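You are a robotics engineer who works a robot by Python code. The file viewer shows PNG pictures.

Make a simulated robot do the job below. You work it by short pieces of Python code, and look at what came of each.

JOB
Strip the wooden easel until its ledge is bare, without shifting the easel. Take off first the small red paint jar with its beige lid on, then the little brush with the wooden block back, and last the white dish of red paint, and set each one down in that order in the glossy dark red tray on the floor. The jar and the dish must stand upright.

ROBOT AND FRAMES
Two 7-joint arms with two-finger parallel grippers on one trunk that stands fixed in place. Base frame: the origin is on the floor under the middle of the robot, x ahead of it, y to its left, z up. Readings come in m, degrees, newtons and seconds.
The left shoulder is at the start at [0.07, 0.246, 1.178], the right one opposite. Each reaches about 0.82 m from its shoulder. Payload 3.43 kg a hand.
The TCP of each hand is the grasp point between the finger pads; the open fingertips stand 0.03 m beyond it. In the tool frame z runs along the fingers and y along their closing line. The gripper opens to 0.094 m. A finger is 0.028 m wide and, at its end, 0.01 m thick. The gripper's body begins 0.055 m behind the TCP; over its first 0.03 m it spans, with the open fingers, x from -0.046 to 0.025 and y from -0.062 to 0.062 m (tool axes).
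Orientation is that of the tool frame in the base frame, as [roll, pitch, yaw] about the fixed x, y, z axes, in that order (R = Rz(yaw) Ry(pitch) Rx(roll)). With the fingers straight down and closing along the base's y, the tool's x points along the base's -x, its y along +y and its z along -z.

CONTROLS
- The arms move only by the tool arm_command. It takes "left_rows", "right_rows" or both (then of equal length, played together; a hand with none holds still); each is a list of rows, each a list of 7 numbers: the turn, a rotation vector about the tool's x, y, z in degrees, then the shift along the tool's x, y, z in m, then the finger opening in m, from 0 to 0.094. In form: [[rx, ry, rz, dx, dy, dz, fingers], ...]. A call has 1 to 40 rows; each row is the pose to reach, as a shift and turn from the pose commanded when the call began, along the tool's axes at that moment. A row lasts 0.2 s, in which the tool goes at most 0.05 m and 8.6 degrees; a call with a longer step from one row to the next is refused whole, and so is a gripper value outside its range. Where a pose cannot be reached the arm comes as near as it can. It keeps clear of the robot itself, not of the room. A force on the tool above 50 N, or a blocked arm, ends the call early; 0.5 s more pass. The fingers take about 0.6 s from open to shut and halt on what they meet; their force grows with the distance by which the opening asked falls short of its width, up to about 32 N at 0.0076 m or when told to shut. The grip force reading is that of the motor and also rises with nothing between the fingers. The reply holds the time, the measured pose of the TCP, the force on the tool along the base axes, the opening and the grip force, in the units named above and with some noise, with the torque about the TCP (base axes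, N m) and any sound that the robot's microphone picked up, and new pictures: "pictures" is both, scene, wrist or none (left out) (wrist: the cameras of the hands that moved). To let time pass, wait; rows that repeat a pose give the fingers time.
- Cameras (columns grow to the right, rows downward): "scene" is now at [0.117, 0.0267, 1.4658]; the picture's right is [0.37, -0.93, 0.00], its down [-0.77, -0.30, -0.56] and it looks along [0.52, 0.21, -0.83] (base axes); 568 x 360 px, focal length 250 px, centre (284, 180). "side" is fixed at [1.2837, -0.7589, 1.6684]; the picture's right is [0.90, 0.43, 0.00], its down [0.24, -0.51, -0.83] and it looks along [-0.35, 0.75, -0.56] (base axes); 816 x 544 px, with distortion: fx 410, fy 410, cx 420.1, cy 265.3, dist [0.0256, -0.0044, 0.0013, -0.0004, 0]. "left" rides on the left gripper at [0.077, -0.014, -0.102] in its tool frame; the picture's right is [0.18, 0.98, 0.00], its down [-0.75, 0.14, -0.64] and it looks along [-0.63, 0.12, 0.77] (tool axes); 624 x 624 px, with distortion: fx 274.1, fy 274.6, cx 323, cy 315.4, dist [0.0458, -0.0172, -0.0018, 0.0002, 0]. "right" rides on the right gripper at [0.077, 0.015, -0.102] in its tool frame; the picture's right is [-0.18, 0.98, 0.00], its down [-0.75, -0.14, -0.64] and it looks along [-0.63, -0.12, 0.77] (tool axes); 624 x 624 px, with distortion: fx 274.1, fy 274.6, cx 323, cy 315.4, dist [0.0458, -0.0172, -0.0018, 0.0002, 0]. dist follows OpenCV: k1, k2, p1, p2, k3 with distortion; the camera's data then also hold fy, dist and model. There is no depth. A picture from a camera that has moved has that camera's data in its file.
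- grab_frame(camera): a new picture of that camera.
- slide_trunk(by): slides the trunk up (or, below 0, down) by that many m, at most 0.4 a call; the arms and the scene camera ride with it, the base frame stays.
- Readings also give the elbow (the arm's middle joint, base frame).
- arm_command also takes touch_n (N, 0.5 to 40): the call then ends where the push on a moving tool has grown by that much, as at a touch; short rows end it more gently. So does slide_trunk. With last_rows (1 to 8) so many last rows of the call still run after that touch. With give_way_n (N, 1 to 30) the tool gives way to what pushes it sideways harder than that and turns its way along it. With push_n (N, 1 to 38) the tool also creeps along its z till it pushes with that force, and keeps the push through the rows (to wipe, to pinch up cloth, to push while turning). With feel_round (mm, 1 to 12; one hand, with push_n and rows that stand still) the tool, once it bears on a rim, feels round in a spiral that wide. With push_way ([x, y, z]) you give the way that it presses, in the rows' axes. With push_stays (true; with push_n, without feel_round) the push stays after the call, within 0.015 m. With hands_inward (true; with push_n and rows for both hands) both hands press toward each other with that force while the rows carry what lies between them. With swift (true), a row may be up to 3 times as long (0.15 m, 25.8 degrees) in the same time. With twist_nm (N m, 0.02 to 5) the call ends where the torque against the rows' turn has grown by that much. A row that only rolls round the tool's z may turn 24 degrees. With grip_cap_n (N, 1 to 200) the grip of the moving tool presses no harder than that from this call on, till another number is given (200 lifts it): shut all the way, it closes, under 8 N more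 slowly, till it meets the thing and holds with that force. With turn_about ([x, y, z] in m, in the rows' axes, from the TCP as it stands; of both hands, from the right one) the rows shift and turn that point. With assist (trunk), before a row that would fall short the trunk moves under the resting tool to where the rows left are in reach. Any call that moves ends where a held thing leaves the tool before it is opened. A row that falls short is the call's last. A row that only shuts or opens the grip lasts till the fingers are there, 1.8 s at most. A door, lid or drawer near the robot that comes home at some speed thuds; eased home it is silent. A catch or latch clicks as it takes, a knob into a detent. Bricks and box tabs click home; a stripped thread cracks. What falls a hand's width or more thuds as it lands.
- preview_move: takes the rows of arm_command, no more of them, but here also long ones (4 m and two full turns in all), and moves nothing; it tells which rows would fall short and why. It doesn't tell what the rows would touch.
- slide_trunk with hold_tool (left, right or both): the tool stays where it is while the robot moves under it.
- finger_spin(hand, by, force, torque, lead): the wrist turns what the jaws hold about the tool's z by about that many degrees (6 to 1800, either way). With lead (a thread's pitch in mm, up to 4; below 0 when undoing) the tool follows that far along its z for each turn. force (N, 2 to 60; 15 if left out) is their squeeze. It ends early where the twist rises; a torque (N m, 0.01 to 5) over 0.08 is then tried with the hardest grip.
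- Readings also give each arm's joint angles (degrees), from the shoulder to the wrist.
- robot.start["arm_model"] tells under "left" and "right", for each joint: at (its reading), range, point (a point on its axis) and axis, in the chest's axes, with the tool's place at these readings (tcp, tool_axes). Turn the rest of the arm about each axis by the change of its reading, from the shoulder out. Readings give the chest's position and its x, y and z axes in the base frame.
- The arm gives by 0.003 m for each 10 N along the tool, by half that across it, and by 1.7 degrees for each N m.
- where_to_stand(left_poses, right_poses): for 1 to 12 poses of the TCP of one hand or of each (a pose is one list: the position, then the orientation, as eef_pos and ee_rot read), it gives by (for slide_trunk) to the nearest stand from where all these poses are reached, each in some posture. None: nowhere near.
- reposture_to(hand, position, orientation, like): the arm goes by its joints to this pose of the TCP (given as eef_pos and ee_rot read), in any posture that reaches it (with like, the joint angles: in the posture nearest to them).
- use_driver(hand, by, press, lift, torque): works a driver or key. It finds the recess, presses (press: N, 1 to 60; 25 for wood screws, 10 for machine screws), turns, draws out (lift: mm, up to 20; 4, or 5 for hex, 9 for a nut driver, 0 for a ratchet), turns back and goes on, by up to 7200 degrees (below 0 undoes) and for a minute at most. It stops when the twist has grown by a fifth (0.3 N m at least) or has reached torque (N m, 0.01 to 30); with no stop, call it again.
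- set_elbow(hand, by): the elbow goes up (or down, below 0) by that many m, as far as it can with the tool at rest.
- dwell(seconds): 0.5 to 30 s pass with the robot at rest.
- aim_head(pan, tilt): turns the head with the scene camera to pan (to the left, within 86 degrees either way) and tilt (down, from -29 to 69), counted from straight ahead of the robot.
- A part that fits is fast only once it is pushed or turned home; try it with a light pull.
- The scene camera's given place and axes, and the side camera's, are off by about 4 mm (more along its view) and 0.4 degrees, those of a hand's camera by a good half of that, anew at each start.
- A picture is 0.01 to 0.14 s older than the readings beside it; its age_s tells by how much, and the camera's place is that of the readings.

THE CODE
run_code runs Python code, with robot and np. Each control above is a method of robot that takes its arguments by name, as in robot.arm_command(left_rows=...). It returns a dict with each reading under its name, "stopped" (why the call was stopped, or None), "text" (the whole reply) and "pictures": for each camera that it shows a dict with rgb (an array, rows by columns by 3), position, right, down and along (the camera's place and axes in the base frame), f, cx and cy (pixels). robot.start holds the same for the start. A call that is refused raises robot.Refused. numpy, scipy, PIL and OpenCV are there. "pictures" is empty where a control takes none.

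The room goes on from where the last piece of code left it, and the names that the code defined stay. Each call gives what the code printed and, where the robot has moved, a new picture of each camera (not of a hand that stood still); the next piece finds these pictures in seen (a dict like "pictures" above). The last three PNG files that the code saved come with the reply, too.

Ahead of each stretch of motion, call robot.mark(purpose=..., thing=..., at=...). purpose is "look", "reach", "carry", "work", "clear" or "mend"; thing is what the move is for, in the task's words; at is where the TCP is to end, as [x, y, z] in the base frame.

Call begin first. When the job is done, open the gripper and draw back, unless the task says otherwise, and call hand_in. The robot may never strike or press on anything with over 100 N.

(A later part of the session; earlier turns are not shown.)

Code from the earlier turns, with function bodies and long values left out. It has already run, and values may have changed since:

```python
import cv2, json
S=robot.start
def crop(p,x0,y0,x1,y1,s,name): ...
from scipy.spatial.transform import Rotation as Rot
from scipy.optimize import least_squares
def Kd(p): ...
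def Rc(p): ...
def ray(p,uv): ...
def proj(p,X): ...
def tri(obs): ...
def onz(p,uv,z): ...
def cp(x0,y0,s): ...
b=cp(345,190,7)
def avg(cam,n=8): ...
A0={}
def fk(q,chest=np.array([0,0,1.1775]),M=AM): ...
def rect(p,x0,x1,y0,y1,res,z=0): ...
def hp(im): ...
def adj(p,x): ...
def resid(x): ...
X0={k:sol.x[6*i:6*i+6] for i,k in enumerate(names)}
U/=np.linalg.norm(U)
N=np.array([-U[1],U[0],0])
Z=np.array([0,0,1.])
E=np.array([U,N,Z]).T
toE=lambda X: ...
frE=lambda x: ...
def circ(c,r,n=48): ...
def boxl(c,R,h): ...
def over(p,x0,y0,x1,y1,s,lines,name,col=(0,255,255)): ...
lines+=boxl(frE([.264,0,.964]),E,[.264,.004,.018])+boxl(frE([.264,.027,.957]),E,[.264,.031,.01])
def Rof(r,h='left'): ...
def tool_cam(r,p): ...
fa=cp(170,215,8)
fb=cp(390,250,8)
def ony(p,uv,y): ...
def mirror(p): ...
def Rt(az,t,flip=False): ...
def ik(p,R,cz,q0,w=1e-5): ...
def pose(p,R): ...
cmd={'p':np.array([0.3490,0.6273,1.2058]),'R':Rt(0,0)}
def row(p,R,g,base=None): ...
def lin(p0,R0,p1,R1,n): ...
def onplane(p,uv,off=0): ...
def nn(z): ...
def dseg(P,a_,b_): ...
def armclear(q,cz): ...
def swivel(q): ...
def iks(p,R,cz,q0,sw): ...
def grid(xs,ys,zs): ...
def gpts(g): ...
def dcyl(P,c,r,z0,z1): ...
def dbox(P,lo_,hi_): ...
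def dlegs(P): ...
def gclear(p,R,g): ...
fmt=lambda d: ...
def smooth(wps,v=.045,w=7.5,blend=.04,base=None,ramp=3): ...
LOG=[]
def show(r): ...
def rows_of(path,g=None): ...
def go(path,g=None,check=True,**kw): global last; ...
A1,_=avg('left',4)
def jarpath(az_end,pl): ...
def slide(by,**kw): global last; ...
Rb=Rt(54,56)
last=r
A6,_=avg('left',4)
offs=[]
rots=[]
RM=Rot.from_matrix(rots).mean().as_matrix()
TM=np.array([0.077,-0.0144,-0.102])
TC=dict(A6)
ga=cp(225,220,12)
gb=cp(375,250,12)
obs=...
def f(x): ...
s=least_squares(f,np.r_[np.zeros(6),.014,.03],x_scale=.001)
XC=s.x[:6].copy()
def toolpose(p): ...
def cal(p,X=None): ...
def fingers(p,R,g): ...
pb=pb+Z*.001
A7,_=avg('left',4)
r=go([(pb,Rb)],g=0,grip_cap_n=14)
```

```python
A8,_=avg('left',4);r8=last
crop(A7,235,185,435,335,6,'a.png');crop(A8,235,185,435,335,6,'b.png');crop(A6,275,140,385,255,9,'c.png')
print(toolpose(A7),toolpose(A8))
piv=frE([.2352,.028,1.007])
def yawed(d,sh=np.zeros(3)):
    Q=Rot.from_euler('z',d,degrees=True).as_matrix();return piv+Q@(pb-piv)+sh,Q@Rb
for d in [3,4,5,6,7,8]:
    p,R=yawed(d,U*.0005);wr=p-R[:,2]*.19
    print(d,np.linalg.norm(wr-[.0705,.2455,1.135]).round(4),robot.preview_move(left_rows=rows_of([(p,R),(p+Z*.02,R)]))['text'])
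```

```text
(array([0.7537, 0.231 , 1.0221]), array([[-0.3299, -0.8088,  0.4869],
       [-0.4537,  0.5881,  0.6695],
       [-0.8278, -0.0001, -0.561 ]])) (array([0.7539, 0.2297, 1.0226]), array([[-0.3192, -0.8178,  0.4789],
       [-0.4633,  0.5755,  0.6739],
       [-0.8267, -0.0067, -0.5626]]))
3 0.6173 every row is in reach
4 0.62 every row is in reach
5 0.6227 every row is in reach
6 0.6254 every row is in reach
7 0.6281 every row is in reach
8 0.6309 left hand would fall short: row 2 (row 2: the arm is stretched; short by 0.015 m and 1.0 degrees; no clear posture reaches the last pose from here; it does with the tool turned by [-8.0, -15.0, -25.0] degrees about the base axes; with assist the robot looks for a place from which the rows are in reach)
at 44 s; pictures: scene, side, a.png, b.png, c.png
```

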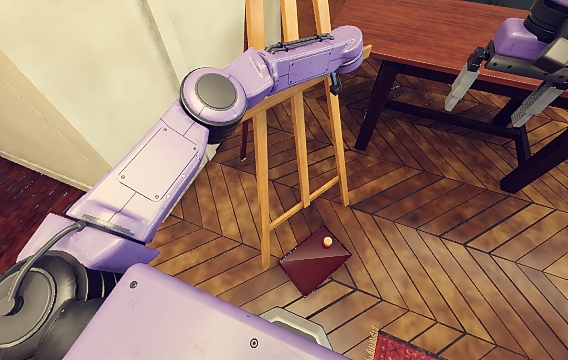

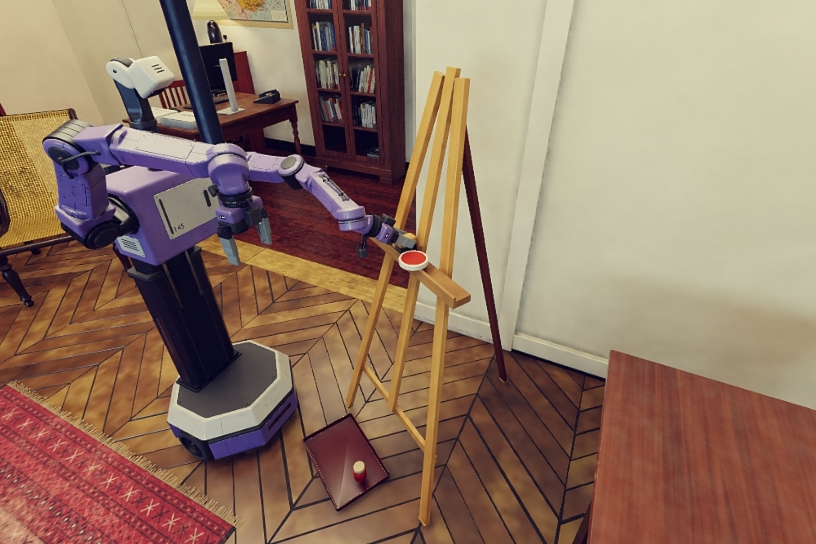

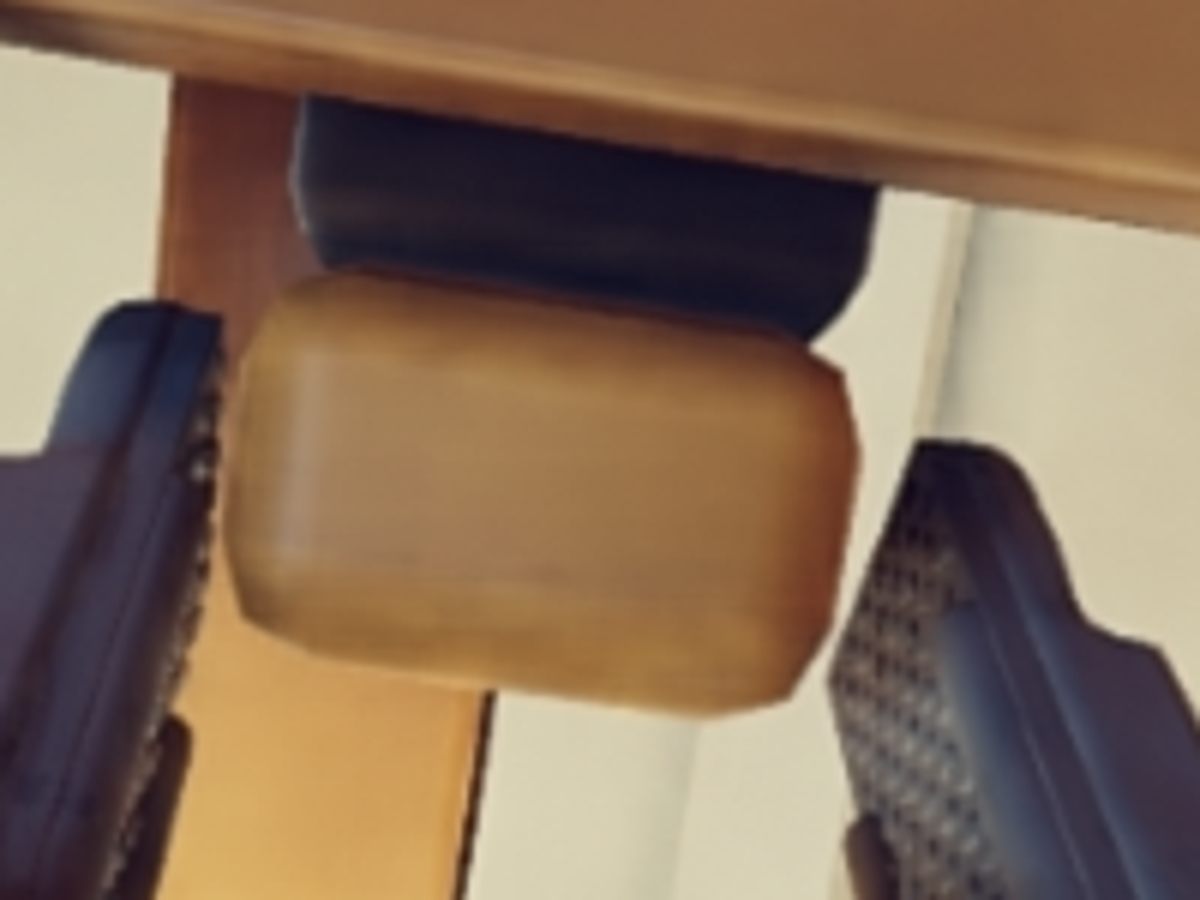

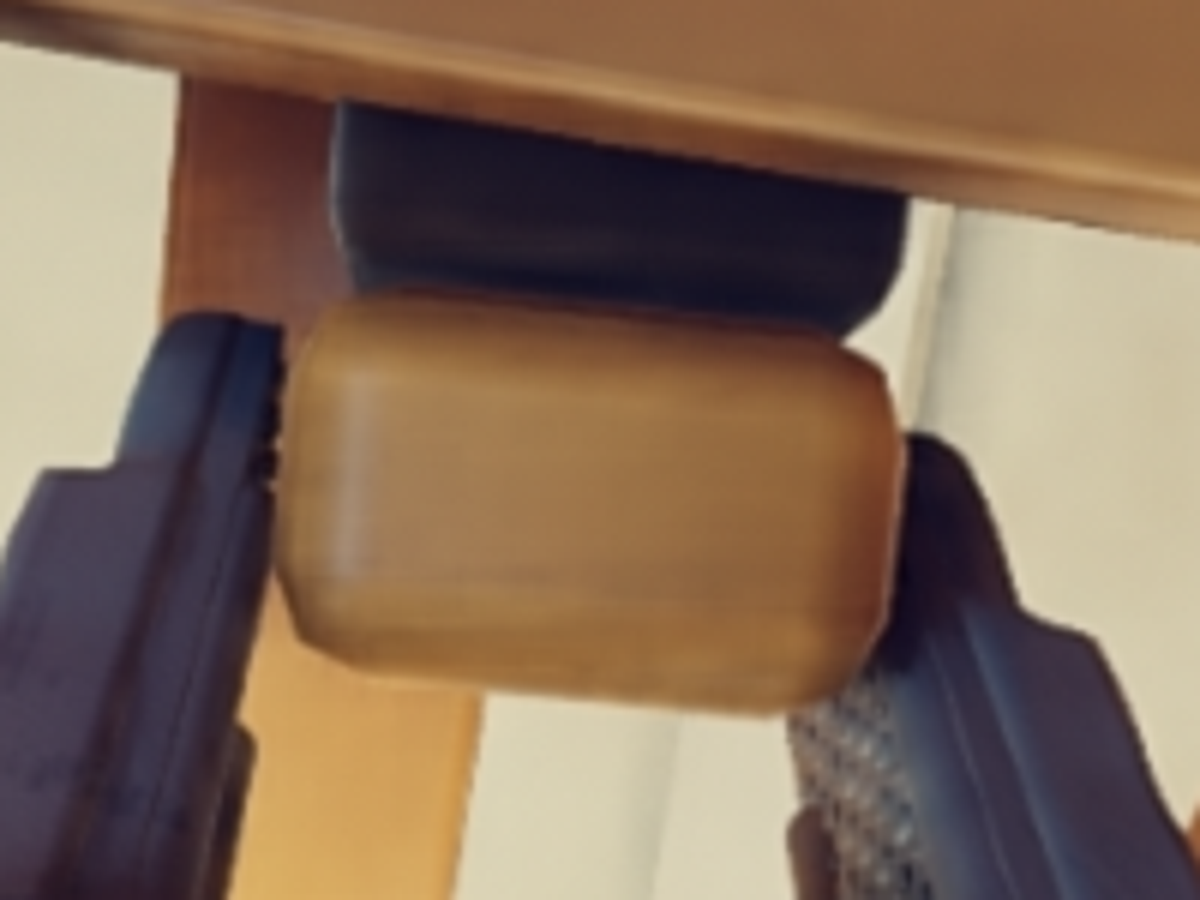

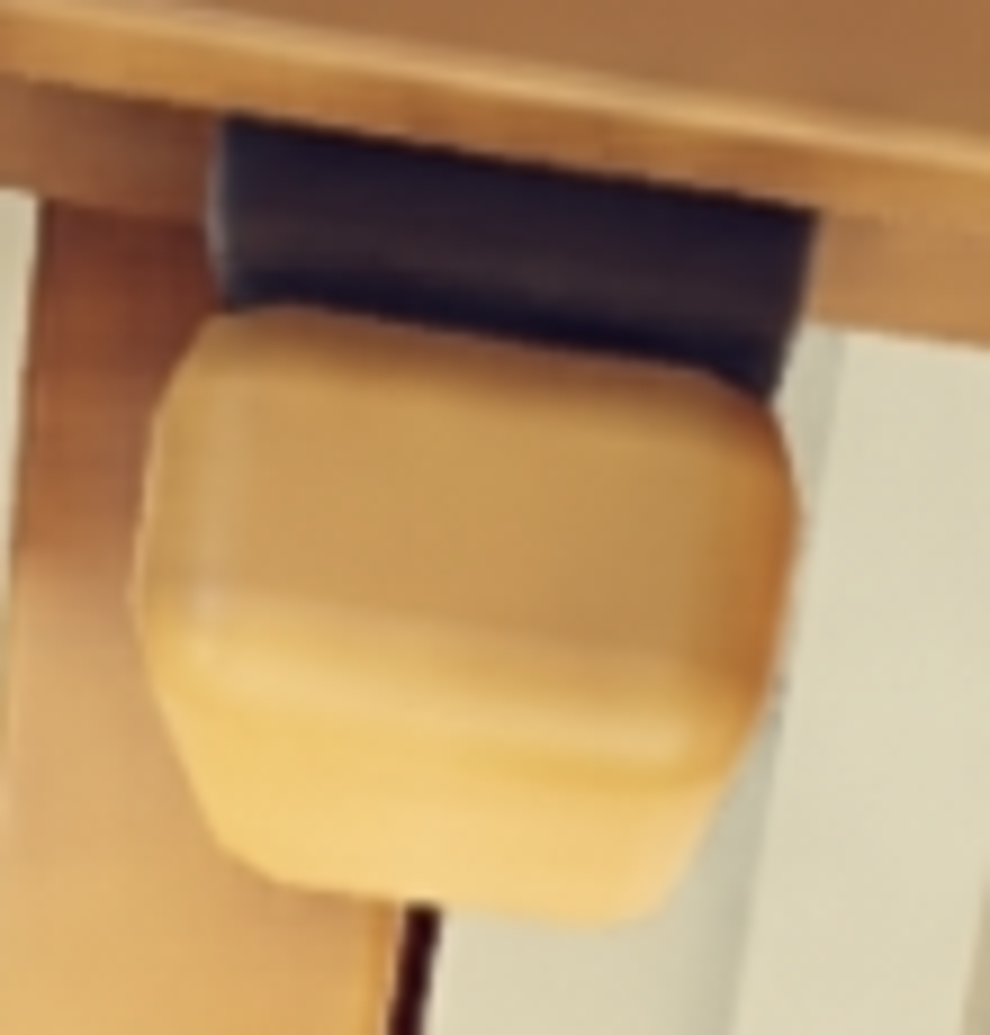

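```python
p,R=yawed(4.5,U*.0007)
robot.mark(purpose='reach',thing='little brush with the wooden block back',at=p.tolist())
r=go([yawed(4.5*s_,U*.0007*s_) for s_ in(.25,.5,.75,1)],g=0,grip_cap_n=10)
```

```text
stopped: None
clock: 45.9
left_eef_pos: [0.7542, 0.2282, 1.023]
left_ee_rot: [-179.6, 55.9, -121.5]
left_wrist_force: [-0.7, -0.5, 4.7]
left_moment: [-0.04, 0.08, -0.04]
left_finger_gap: 0.0481
left_grasp_force: 9.0
left_joint angles: [96.6, -1.4, 61.0, 27.0, 33.5, 96.6, -117.4]
left_elbow: [0.3581, 0.211, 1.1542]
right_eef_pos: [0.5478, -0.1658, 1.1646]
right_ee_rot: [180.0, 0.1, -180.0]
right_wrist_force: [-0.5, -0.9, 0.6]
right_moment: [-0.02, -0.01, 0.01]
right_finger_gap: 0.0941
right_grasp_force: 0.0
right_joint angles: [152.3, 6.2, 21.4, 75.0, 14.4, -97.3, 48.6]
right_elbow: [0.2289, -0.2658, 1.3785]
left joints allow a turn about the tool's z of: [50.0, -300.0]
trunk travel left (down, up): [-0.714, 0.126]
chest position: [-0.001, -0.0001, 1.1345]
chest axes: [[1.0, 0.0, 0.0009], [0.0, 1.0, 0.0003], [-0.0009, -0.0003, 1.0]]
head pan, tilt: [21.6, 55.8]
cmd [0.7558 0.2294 1.0214] err [-0.0016 -0.0012  0.0016] [-0.2023 -0.1387 -0.3314]
at 46 s; pictures: scene, left, side
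```

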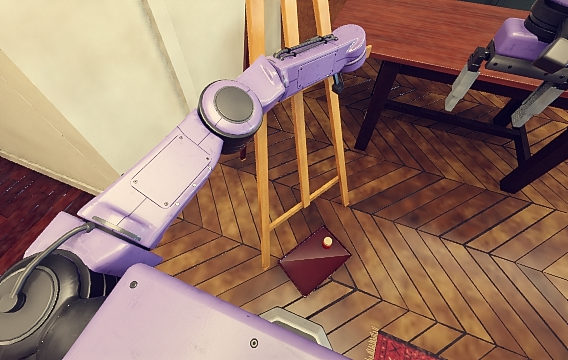

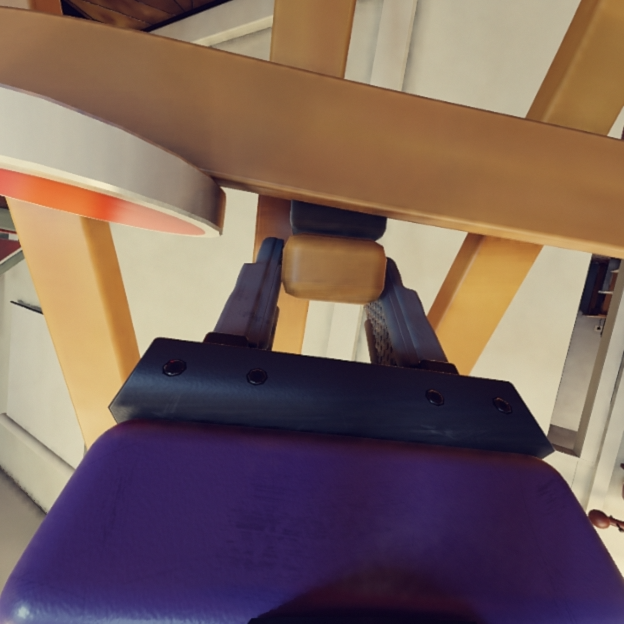

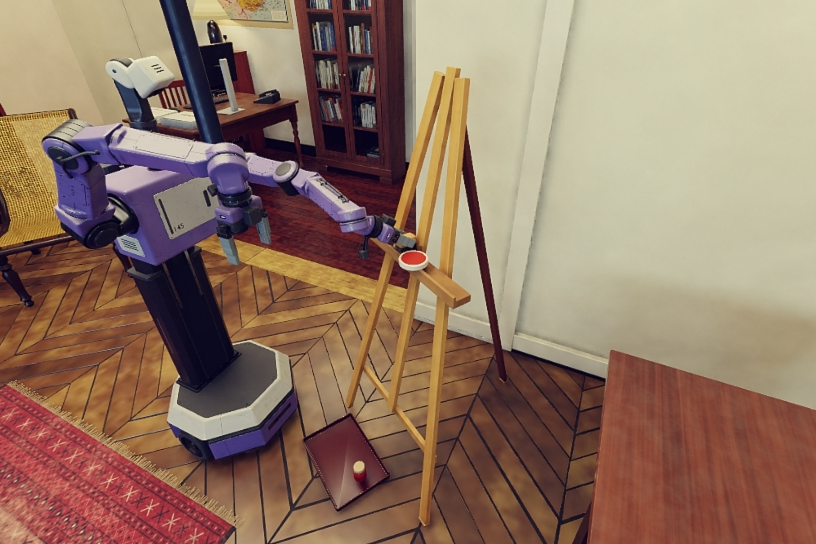

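```python
pb2=cmd['p'].copy();Rb2=cmd['R'].copy()
plb=frE([.185,-.25,.06])
robot.mark(purpose='carry',thing='little brush with the wooden block back',at=plb.tolist())
r=go([(pb2+Z*h+N*min(.0015,.08*h),Rb2) for h in [.002,.004,.006,.008,.011,.015,.02,.025,.03]],g=0,touch_n=11)
crop(robot.grab_frame(camera='side')['pictures']['side'],345,190,485,320,7,'b.png')
```

```text
stopped: stopped in row 8 (left hand): the force on the tool changed by as much as was asked; the commanded pose now lies on the row's line, as far along as the tool got
clock: 48.1
left_eef_pos: [0.7552, 0.2318, 1.0389]
left_ee_rot: [-179.6, 56.3, -121.0]
left_wrist_force: [2.8, 0.5, 7.9]
left_moment: [-0.07, 0.01, 0.02]
left_finger_gap: 0.0481
left_grasp_force: 9.8
left_joint angles: [97.4, -2.5, 60.9, 24.3, 34.1, 96.7, -119.6]
left_elbow: [0.3581, 0.2082, 1.1576]
right_eef_pos: [0.5481, -0.1651, 1.1649]
right_ee_rot: [180.0, 0.1, -179.9]
right_wrist_force: [-0.1, 0.4, -0.2]
right_moment: [-0.04, 0.0, 0.03]
right_finger_gap: 0.0941
right_grasp_force: 0.1
right_joint angles: [152.3, 6.2, 21.4, 75.0, 14.4, -97.2, 48.5]
right_elbow: [0.2271, -0.2677, 1.3753]
left joints allow a turn about the tool's z of: [50.0, -300.0]
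trunk travel left (down, up): [-0.714, 0.126]
chest position: [-0.0006, 0.0003, 1.1346]
chest axes: [[1.0, 0.0003, 0.0004], [-0.0003, 1.0, -0.0001], [-0.0004, 0.0001, 1.0]]
head pan, tilt: [21.6, 55.8]
stopped in row 8 (left hand): the force on the tool changed by as much as was asked; the commanded pose now lies on the row's line, as far along as the tool got
cmd [0.7552 0.2318 1.0389] err [0. 0. 0.] [ 0.1409 -0.3461  0.1678]
at 48 s; pictures: scene, left, side, b.png
```

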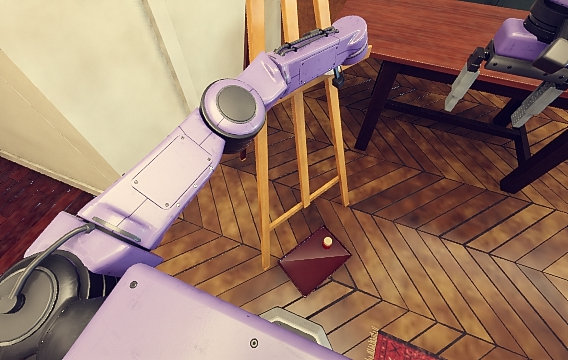

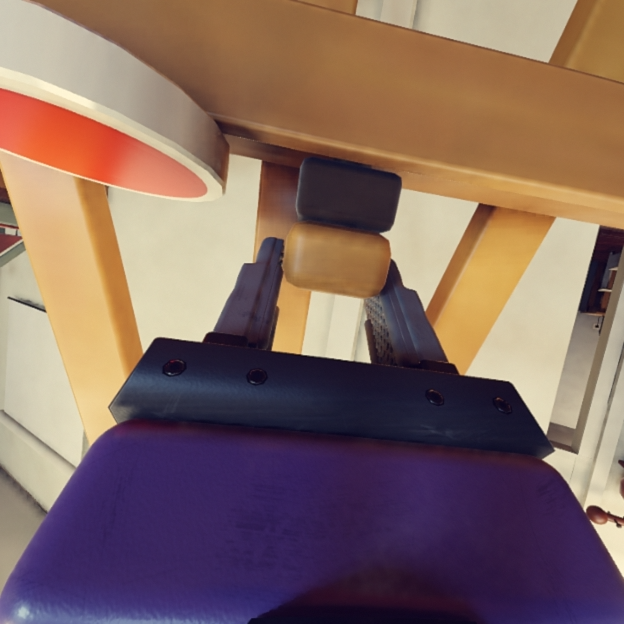

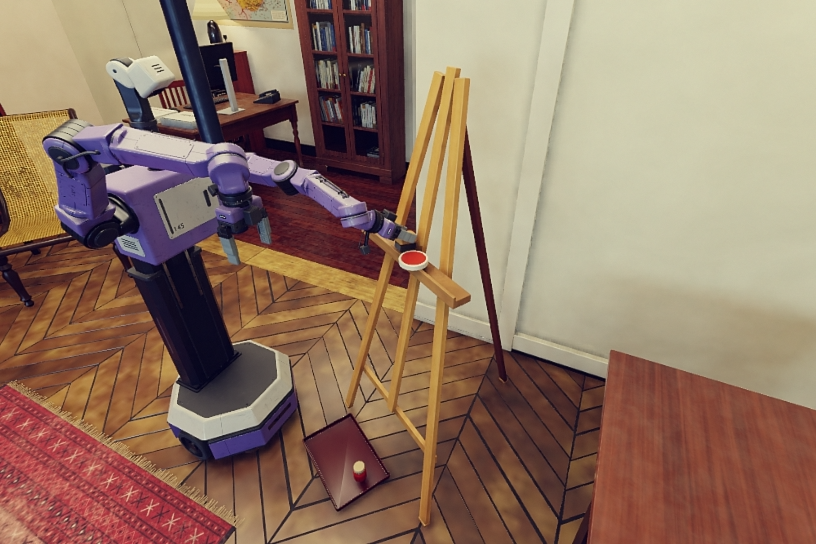

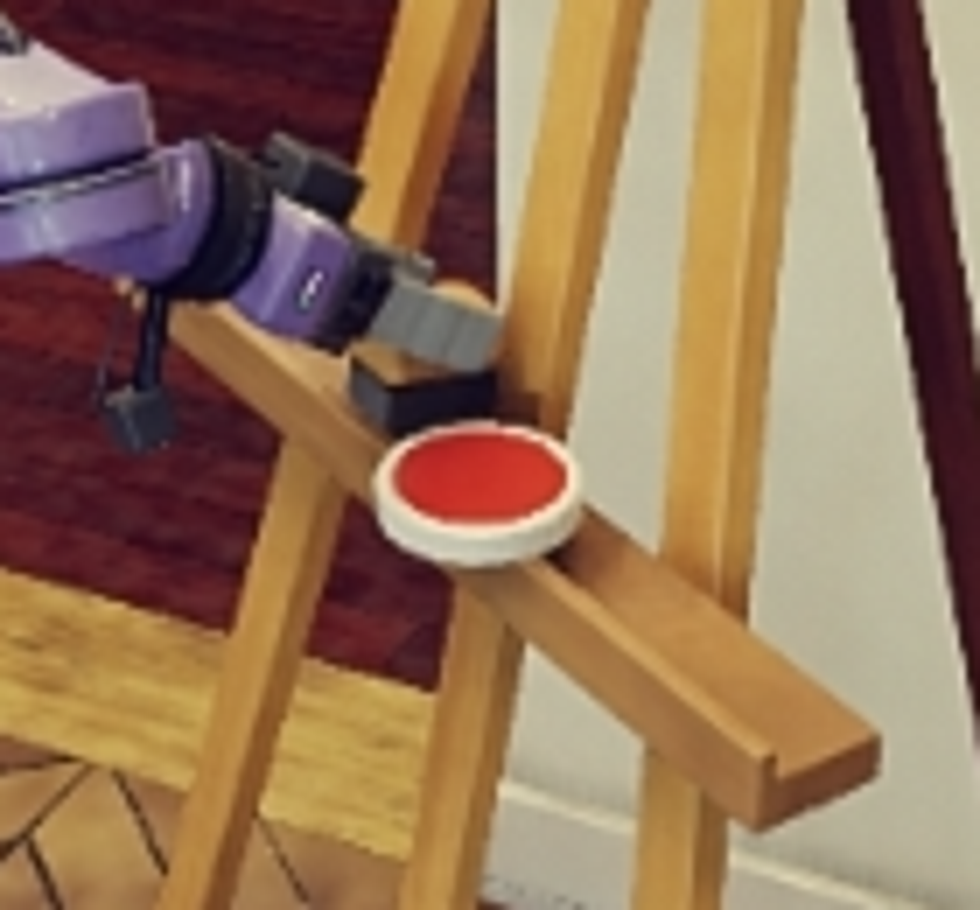

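```python
A9,_=avg('left',4);r9=last
crop(A9,215,115,445,315,5,'a.png')
S9,_=avg('side',8)
crop(S9,385,222,440,280,16,'b.png')
def shift(p1,p2,x0,y0,x1,y1):
    g=lambda p:cv2.cvtColor(p['rgb'][y0:y1,x0:x1],cv2.COLOR_RGB2GRAY).astype(np.float32)
    return cv2.findTransformECC(g(p1),g(p2),np.eye(2,3,dtype=np.float32),cv2.MOTION_TRANSLATION)[1][:,2]
def easelcheck(p):
    for n_,bx in [('top',(428,62,475,110)),('ledgeR',(440,280,478,315)),('footR',(414,505,436,532)),('dish',(398,253,430,274)),('ref',(600,340,640,380))]: print(n_,shift(A0['side'],p,*bx))
easelcheck(S9)
for uv in [(310,158),(398,174),(260,152),(260,140),(450,188),(450,178)]: print(uv,toE(onz(cal(A9),uv,.984)))
```

```text
top [ 0.0053 -0.0367]
ledgeR [0.0174 0.0043]
footR [0.0631 0.0208]
dish [-0.1829  0.2461]
ref [0.0224 0.0114]
(310, 158) [0.2492 0.0088 0.984 ]
(398, 174) [0.2154 0.0073 0.984 ]
(260, 152) [0.2683 0.0125 0.984 ]
(260, 140) [0.267  0.0033 0.984 ]
(450, 188) [0.1927 0.0106 0.984 ]
(450, 178) [0.1973 0.0026 0.984 ]
at 48 s; pictures: a.png, b.png
```

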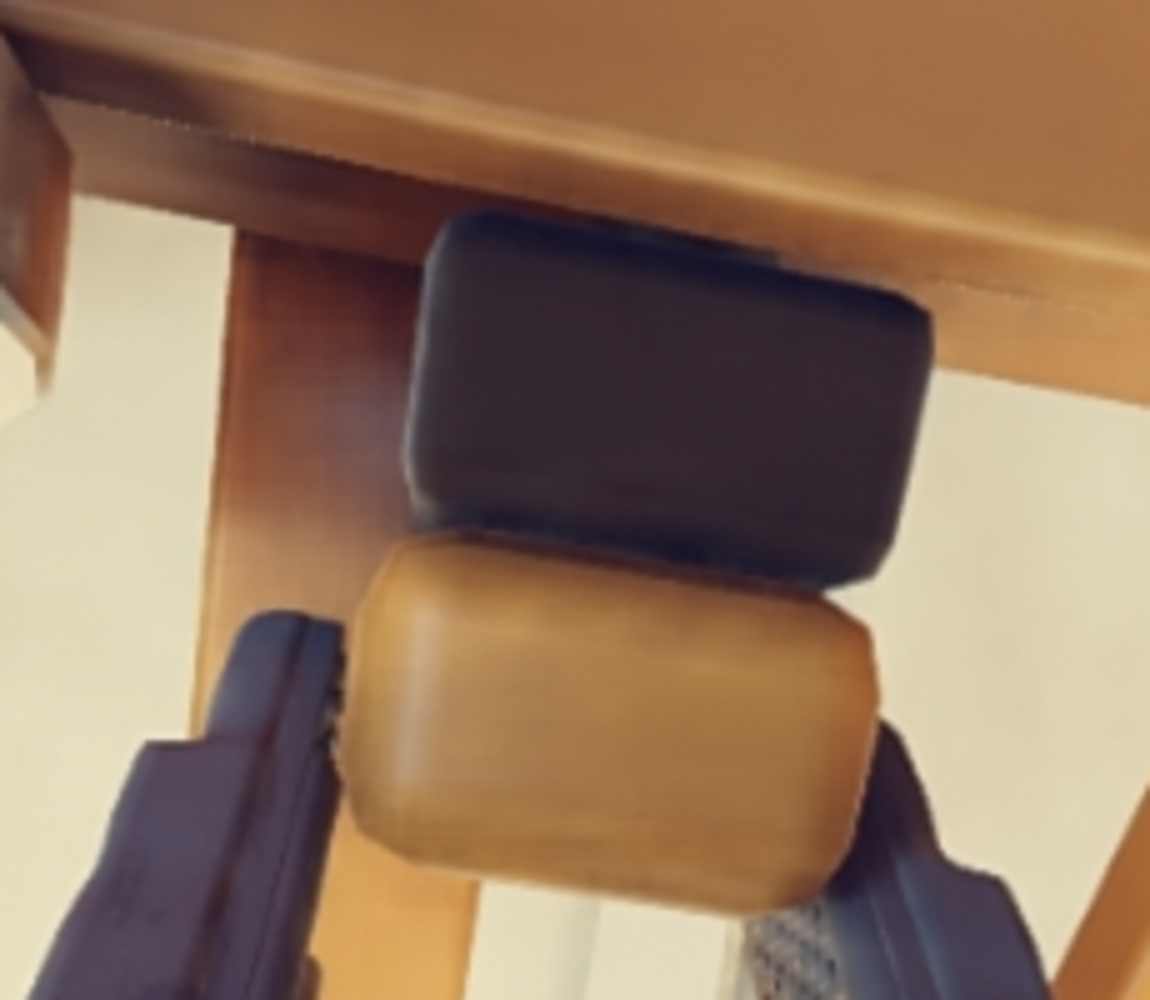

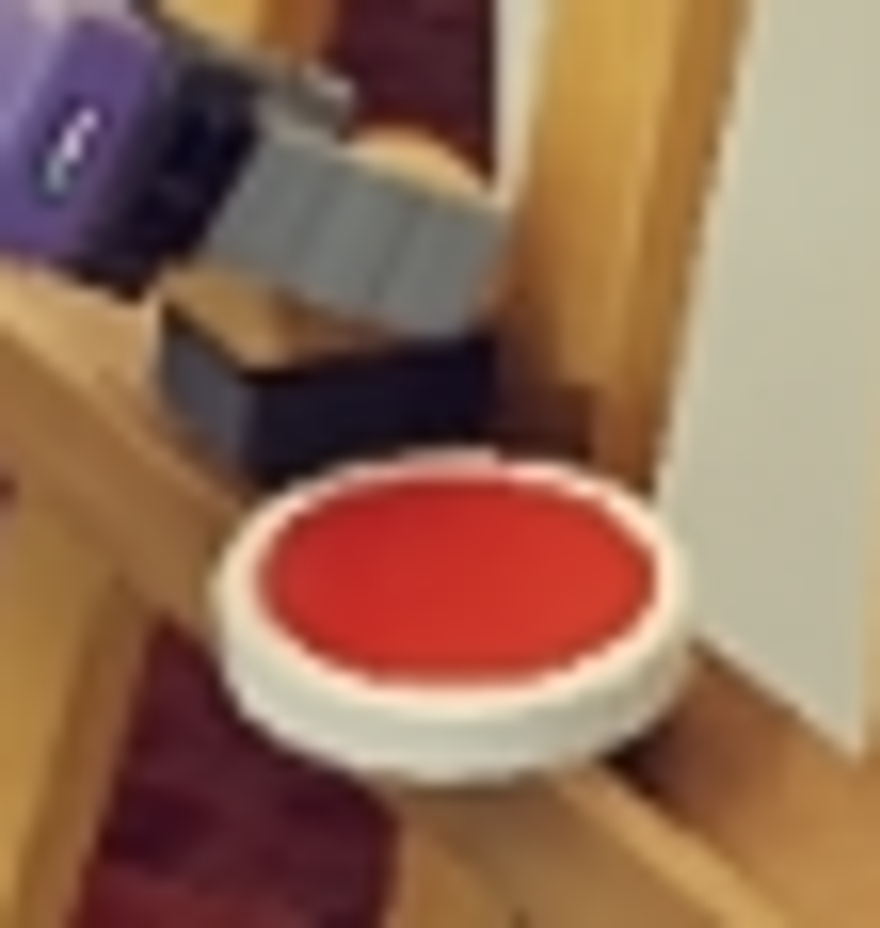

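```python
pb3=cmd['p'].copy()
robot.mark(purpose='carry',thing='little brush with the wooden block back',at=plb.tolist())
r=go([(pb3+Z*h+N*min(.001,.12*h),Rb2) for h in [.002,.004,.006,.008,.01,.013,.017,.021,.025]],g=0,touch_n=17)
S10,_=avg('side',6);easelcheck(S10);crop(S10,345,190,485,320,7,'b.png')
```

```text
stopped: None
clock: 50.3
left_eef_pos: [0.757, 0.232, 1.0582]
left_ee_rot: [-180.0, 55.8, -121.6]
left_wrist_force: [0.0, -0.2, -1.5]
left_moment: [0.03, 0.03, -0.01]
left_finger_gap: 0.0478
left_grasp_force: 9.1
left_joint angles: [99.1, -3.0, 60.9, 23.2, 35.0, 97.9, -122.4]
left_elbow: [0.356, 0.2048, 1.168]
right_eef_pos: [0.5476, -0.1662, 1.163]
right_ee_rot: [180.0, 0.0, -179.9]
right_wrist_force: [0.4, 0.7, -0.3]
right_moment: [0.01, -0.03, -0.01]
right_finger_gap: 0.0941
right_grasp_force: 0.1
right_joint angles: [152.3, 6.2, 21.4, 74.9, 14.4, -97.3, 48.6]
right_elbow: [0.2301, -0.2671, 1.3765]
left joints allow a turn about the tool's z of: [50.0, -300.0]
trunk travel left (down, up): [-0.714, 0.126]
chest position: [0.0, -0.0001, 1.1348]
chest axes: [[1.0, 0.0, -0.0002], [0.0, 1.0, 0.0], [0.0002, 0.0, 1.0]]
head pan, tilt: [21.6, 55.8]
cmd [0.7557 0.2327 1.0639] err [ 0.0013 -0.0007 -0.0057] [-0.1704  0.1046 -0.1   ]
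top [ 0.0238 -0.0542]
ledgeR [0.0079 0.0039]
footR [0.0547 0.0182]
dish [-0.1703  0.2813]
ref [0.0201 0.0073]
at 50 s; pictures: scene, left, side, b.png
```

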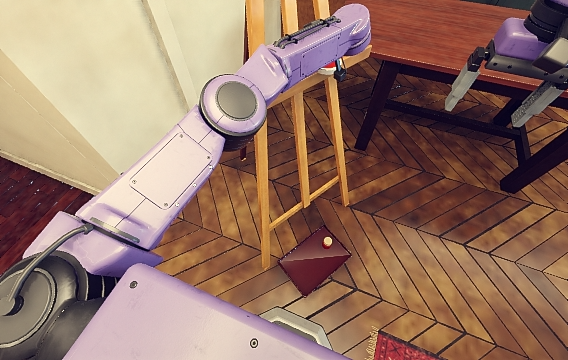

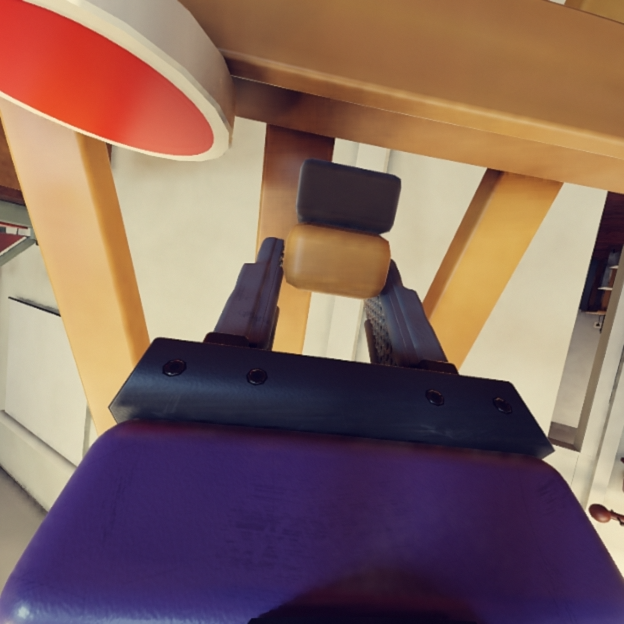

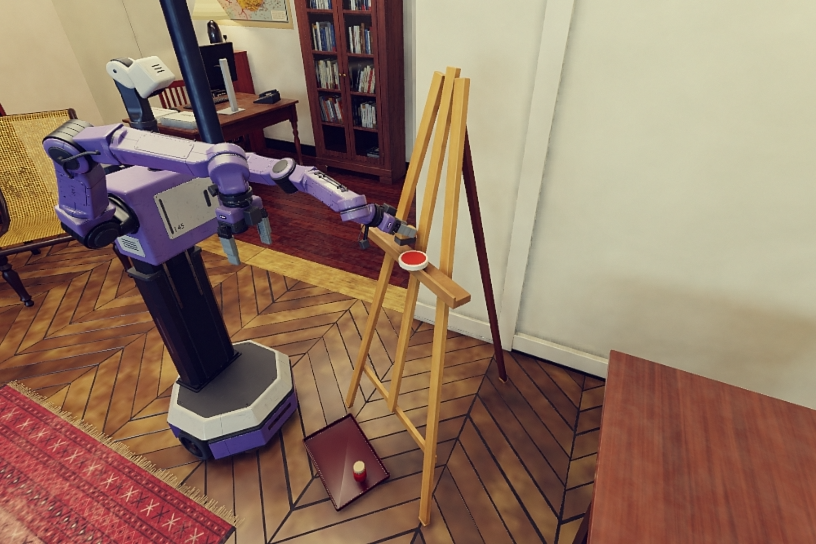

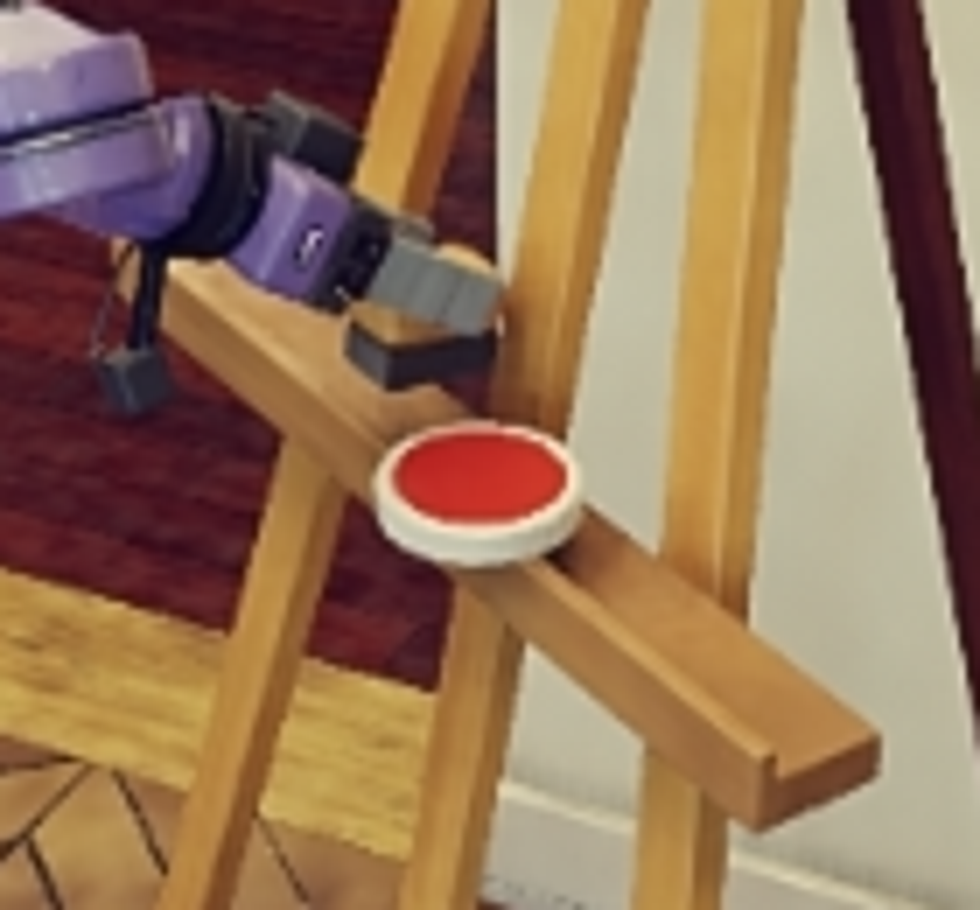

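```python
A10,_=avg('left',4);r10=last
tp,tR=toolpose(A10);print(tp);cmd['p']=np.array([.7566,.2318,1.0582])
sidec=lambda p:adj(p,X0['side'])
def onu(p,uv,u):
    o,v=ray(p,uv);o=toE(o);v=v@E;return o+v*(u-o[0])/v[0]
crop(S10,388,222,424,252,28,'a.png')
for uv in [b(388,390),b(496,364),b(386,348),b(496,331)]: print(onu(sidec(S10),uv,.251))
# box fit of the bristle block
def bris(x):
    R=Rot.from_euler('z',-1.5,degrees=True).as_matrix()@E@Rot.from_euler('xy',x[3:5],degrees=True).as_matrix();return frE(x[:3]),R
for pit in [8]:
    c_,R_=bris([.2325,.036,1.018,pit,0]);L=boxl(c_,R_,[.02,.03,.011])+boxl(c_+R_[:,2]*.0225,R_,[.022,.031,.0115])
    over(sidec(S10),388,222,424,252,28,L,'b.png');over(cal(A10),240,130,440,320,5,L,'c.png')
```

```text
[0.7556 0.2315 1.0578]
[0.251  0.0039 1.0059]
[0.251  0.062  0.9998]
[0.251  0.0035 1.0277]
[0.251  0.0621 1.0171]
at 50 s; pictures: a.png, b.png, c.png
```

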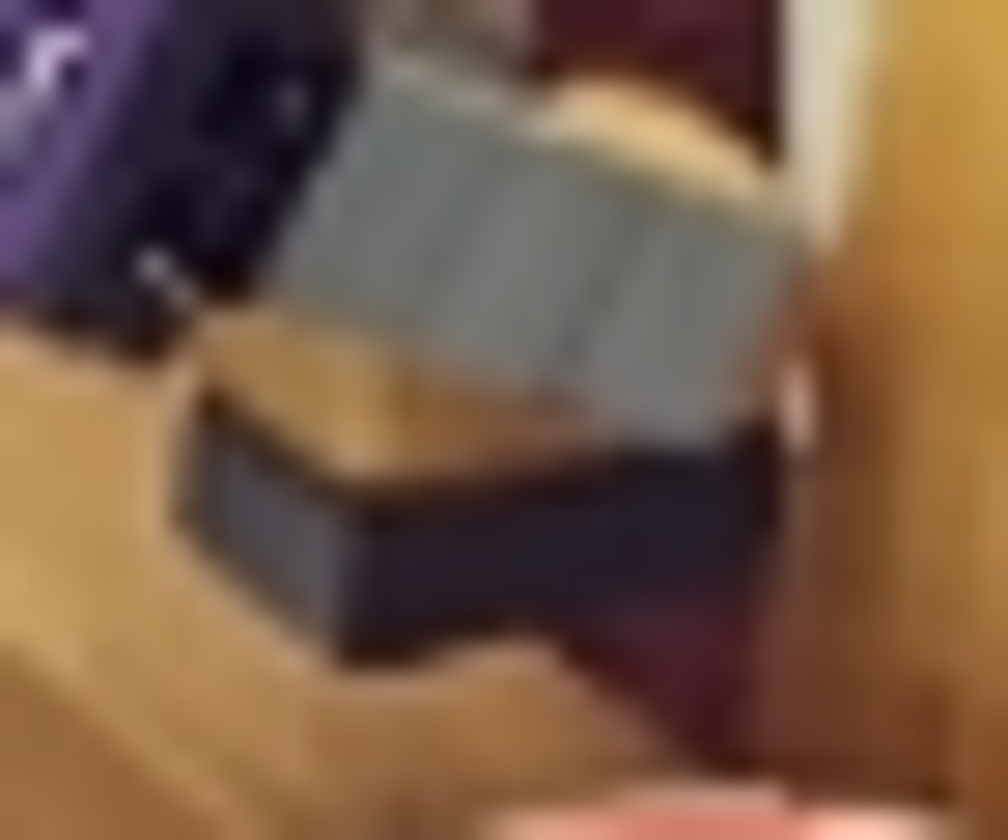

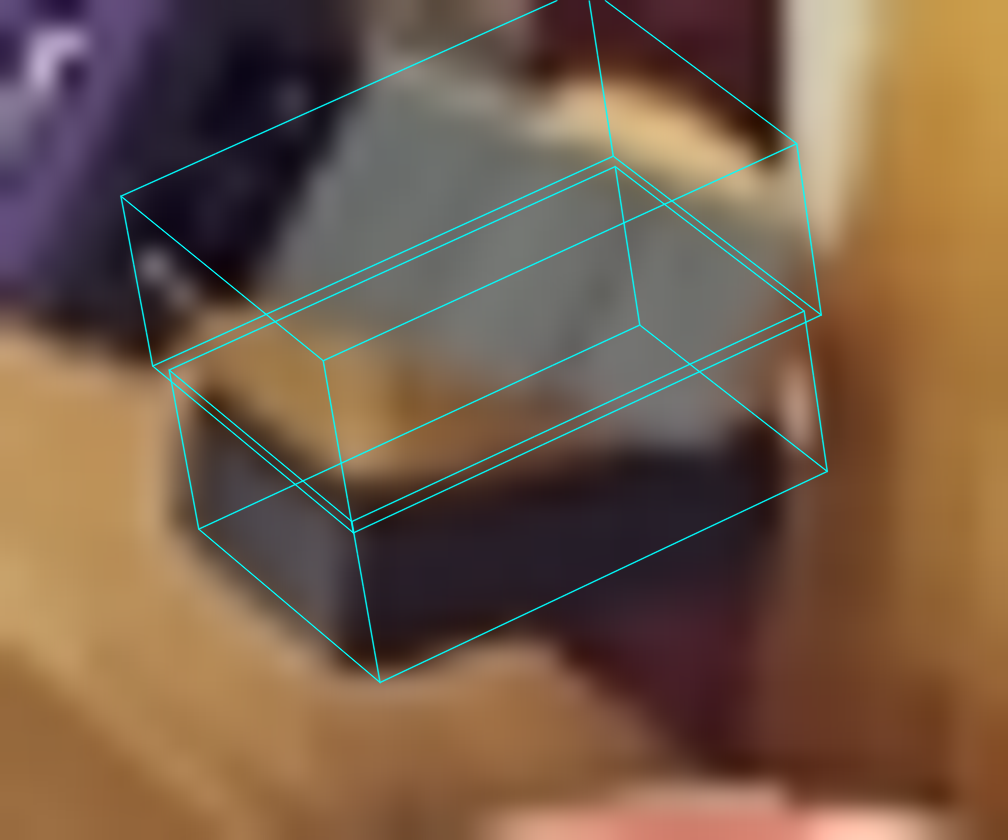

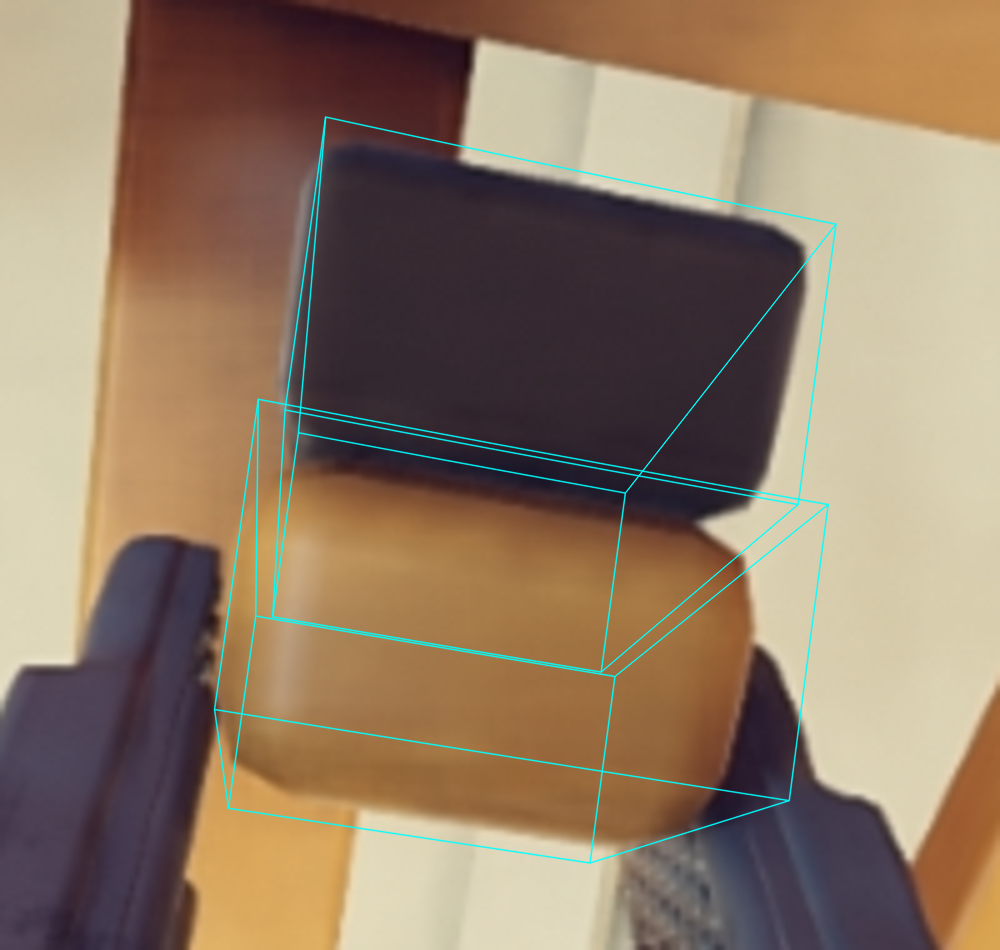

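```python
bb=Rb2.T@(frE([.2335,.033,1.003])-cmd['p'])
R1=Rt(-10,61);plb=frE([.20,-.27,.003])-R1@bb;print(plb)
tgt=plb+Z*(.68+.03)
path=smooth([(cmd['p']-N*.085-U*.015+Z*.025,Rt(50,56)),(frE([.19,-.17,1.05]),Rt(22,58)),(tgt,R1)],blend=.06)
for p,R in path: print(toE(p+R@bb),fmt(gclear(p,R,.05)))
robot.mark(purpose='carry',thing='little brush with the wooden block back',at=plb.tolist())
r=go(path,g=0,grip_cap_n=14)
q=np.array(r['left_joint angles']);print(swivel(q))
print([round(float(armclear(q,cz)),3) for cz in np.linspace(1.135,.45,9)])
```

```text
[ 0.5673 -0.0057  0.0573]
[0.2312 0.019  1.0071] jar=0.088 ledge=0.056 legs=0.035 brush=0.019 dish=0.038 zmin=1.033
[ 0.2266 -0.009   1.0154] jar=0.092 ledge=0.059 legs=0.066 brush=0.028 dish=0.045 zmin=1.041
[ 0.219  -0.0517  1.0208] jar=0.102 ledge=0.072 legs=0.103 brush=0.055 dish=0.063 zmin=1.046
[ 0.2117 -0.0871  1.0165] jar=0.116 ledge=0.087 legs=0.133 brush=0.081 dish=0.087 zmin=1.041
[ 0.2053 -0.117   1.008 ] jar=0.131 ledge=0.104 legs=0.159 brush=0.099 dish=0.110 zmin=1.031
[ 0.1999 -0.1455  0.9919] jar=0.150 ledge=0.119 legs=0.183 brush=0.118 dish=0.131 zmin=1.013
[ 0.1966 -0.1724  0.9615] jar=0.170 ledge=0.132 legs=0.203 brush=0.139 dish=0.149 zmin=0.982
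[ 0.1967 -0.1902  0.9208] jar=0.185 ledge=0.146 legs=0.214 brush=0.156 dish=0.159 zmin=0.940
[ 0.1975 -0.206   0.8792] jar=0.195 ledge=0.162 legs=0.222 brush=0.174 dish=0.176 zmin=0.897
[ 0.1982 -0.2219  0.8377] jar=0.207 ledge=0.186 legs=0.229 brush=0.202 dish=0.202 zmin=0.855
[ 0.1988 -0.2378  0.7961] jar=0.226 ledge=0.206 legs=0.236 brush=0.234 dish=0.233 zmin=0.812
[ 0.1994 -0.2539  0.7546] jar=0.252 ledge=0.228 legs=0.244 brush=0.259 dish=0.268 zmin=0.769
[ 0.1998 -0.2646  0.7269] jar=0.270 ledge=0.247 legs=0.249 brush=0.277 dish=0.293 zmin=0.741
[ 0.2   -0.27   0.713] jar=0.279 ledge=0.257 legs=0.252 brush=0.287 dish=0.303 zmin=0.727
stopped: None
clock: 53.6
left_eef_pos: [0.5688, -0.0079, 0.7697]
left_ee_rot: [-180.0, 60.9, 170.0]
left_wrist_force: [0.5, 0.3, -0.3]
left_moment: [-0.04, 0.05, 0.0]
left_finger_gap: 0.0476
left_grasp_force: 12.9
left_joint angles: [83.9, 9.2, 49.8, 89.6, -12.7, 71.7, -76.5]
left_elbow: [0.3565, 0.2724, 1.0848]
right_eef_pos: [0.5477, -0.1662, 1.1628]
right_ee_rot: [180.0, 0.0, -179.9]
right_wrist_force: [1.3, 0.5, -0.4]
right_moment: [0.03, -0.01, 0.01]
right_finger_gap: 0.0941
right_grasp_force: 0.1
right_joint angles: [152.4, 6.2, 21.3, 74.9, 14.5, -97.3, 48.5]
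right_elbow: [0.2301, -0.2671, 1.3765]
left joints allow a turn about the tool's z of: [110.0, -330.0]
trunk travel left (down, up): [-0.714, 0.126]
chest position: [0.0002, -0.0, 1.1346]
chest axes: [[1.0, 0.0, -0.0003], [0.0, 1.0, 0.0], [0.0003, 0.0, 1.0]]
head pan, tilt: [21.6, 55.8]
cmd [ 0.5673 -0.0057  0.7673] err [ 0.0015 -0.0022  0.0024] [0.0174 0.0985 0.    ]
64.6298686130341
[0.147, 0.124, 0.126, 0.16, 0.157, 0.135, 0.113, 0.091, 0.068]
at 54 s; pictures: scene, left, side
```

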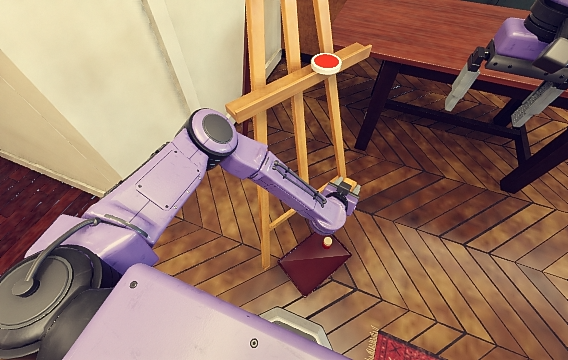

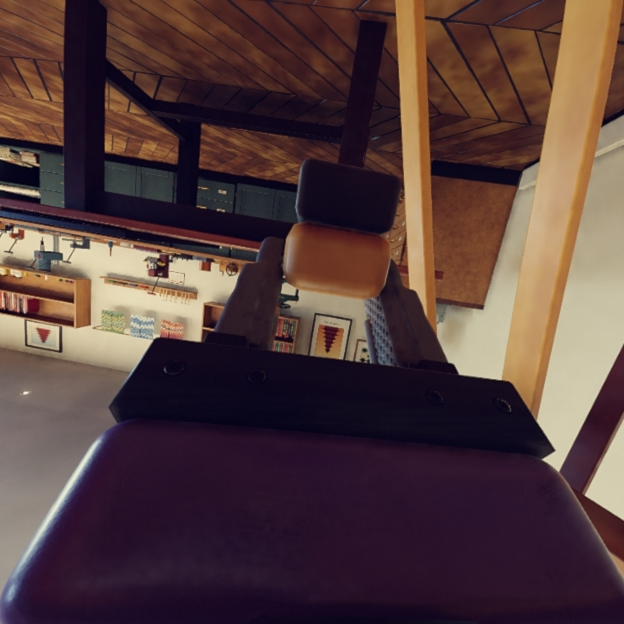

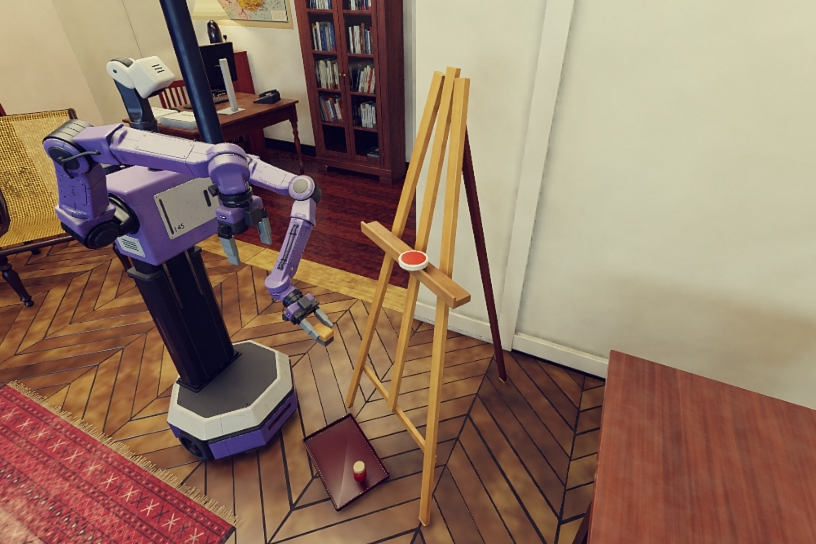

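```python
SC11,_=avg('scene',6);SD11,_=avg('side',6);easelcheck(SD11)
robot.mark(purpose='carry',thing='little brush with the wooden block back',at=plb.tolist())
r=slide(-.68)
```

```text
top [ 0.0235 -0.0467]
ledgeR [0.0095 0.0189]
footR [0.0486 0.0128]
dish [-0.0126 -0.0209]
ref [0.0232 0.0111]
stopped: None
clock: 63.0
left_eef_pos: [0.5688, -0.0052, 0.091]
left_ee_rot: [180.0, 61.0, 170.0]
left_wrist_force: [-0.1, 0.4, -0.8]
left_moment: [0.02, -0.02, 0.0]
left_finger_gap: 0.0476
left_grasp_force: 12.4
left_joint angles: [83.9, 9.4, 50.1, 89.8, -12.8, 71.9, -76.9]
left_elbow: [0.3571, 0.2713, 0.4028]
right_eef_pos: [0.5484, -0.1642, 0.4839]
right_ee_rot: [180.0, 0.0, -180.0]
right_wrist_force: [-1.0, -0.2, -0.2]
right_moment: [-0.03, 0.02, 0.01]
right_finger_gap: 0.0941
right_grasp_force: 0.0
right_joint angles: [152.4, 6.2, 21.5, 74.8, 14.5, -97.5, 48.8]
right_elbow: [0.2284, -0.2684, 0.6966]
trunk travel left (down, up): [-0.034, 0.806]
chest position: [0.0004, 0.0006, 0.4538]
chest axes: [[1.0, 0.0, -0.0003], [0.0, 1.0, 0.0], [0.0003, 0.0, 1.0]]
head pan, tilt: [21.6, 55.8]
cmd [ 0.5673 -0.0057  0.0873]
at 63 s; pictures: scene, right, left, side
```

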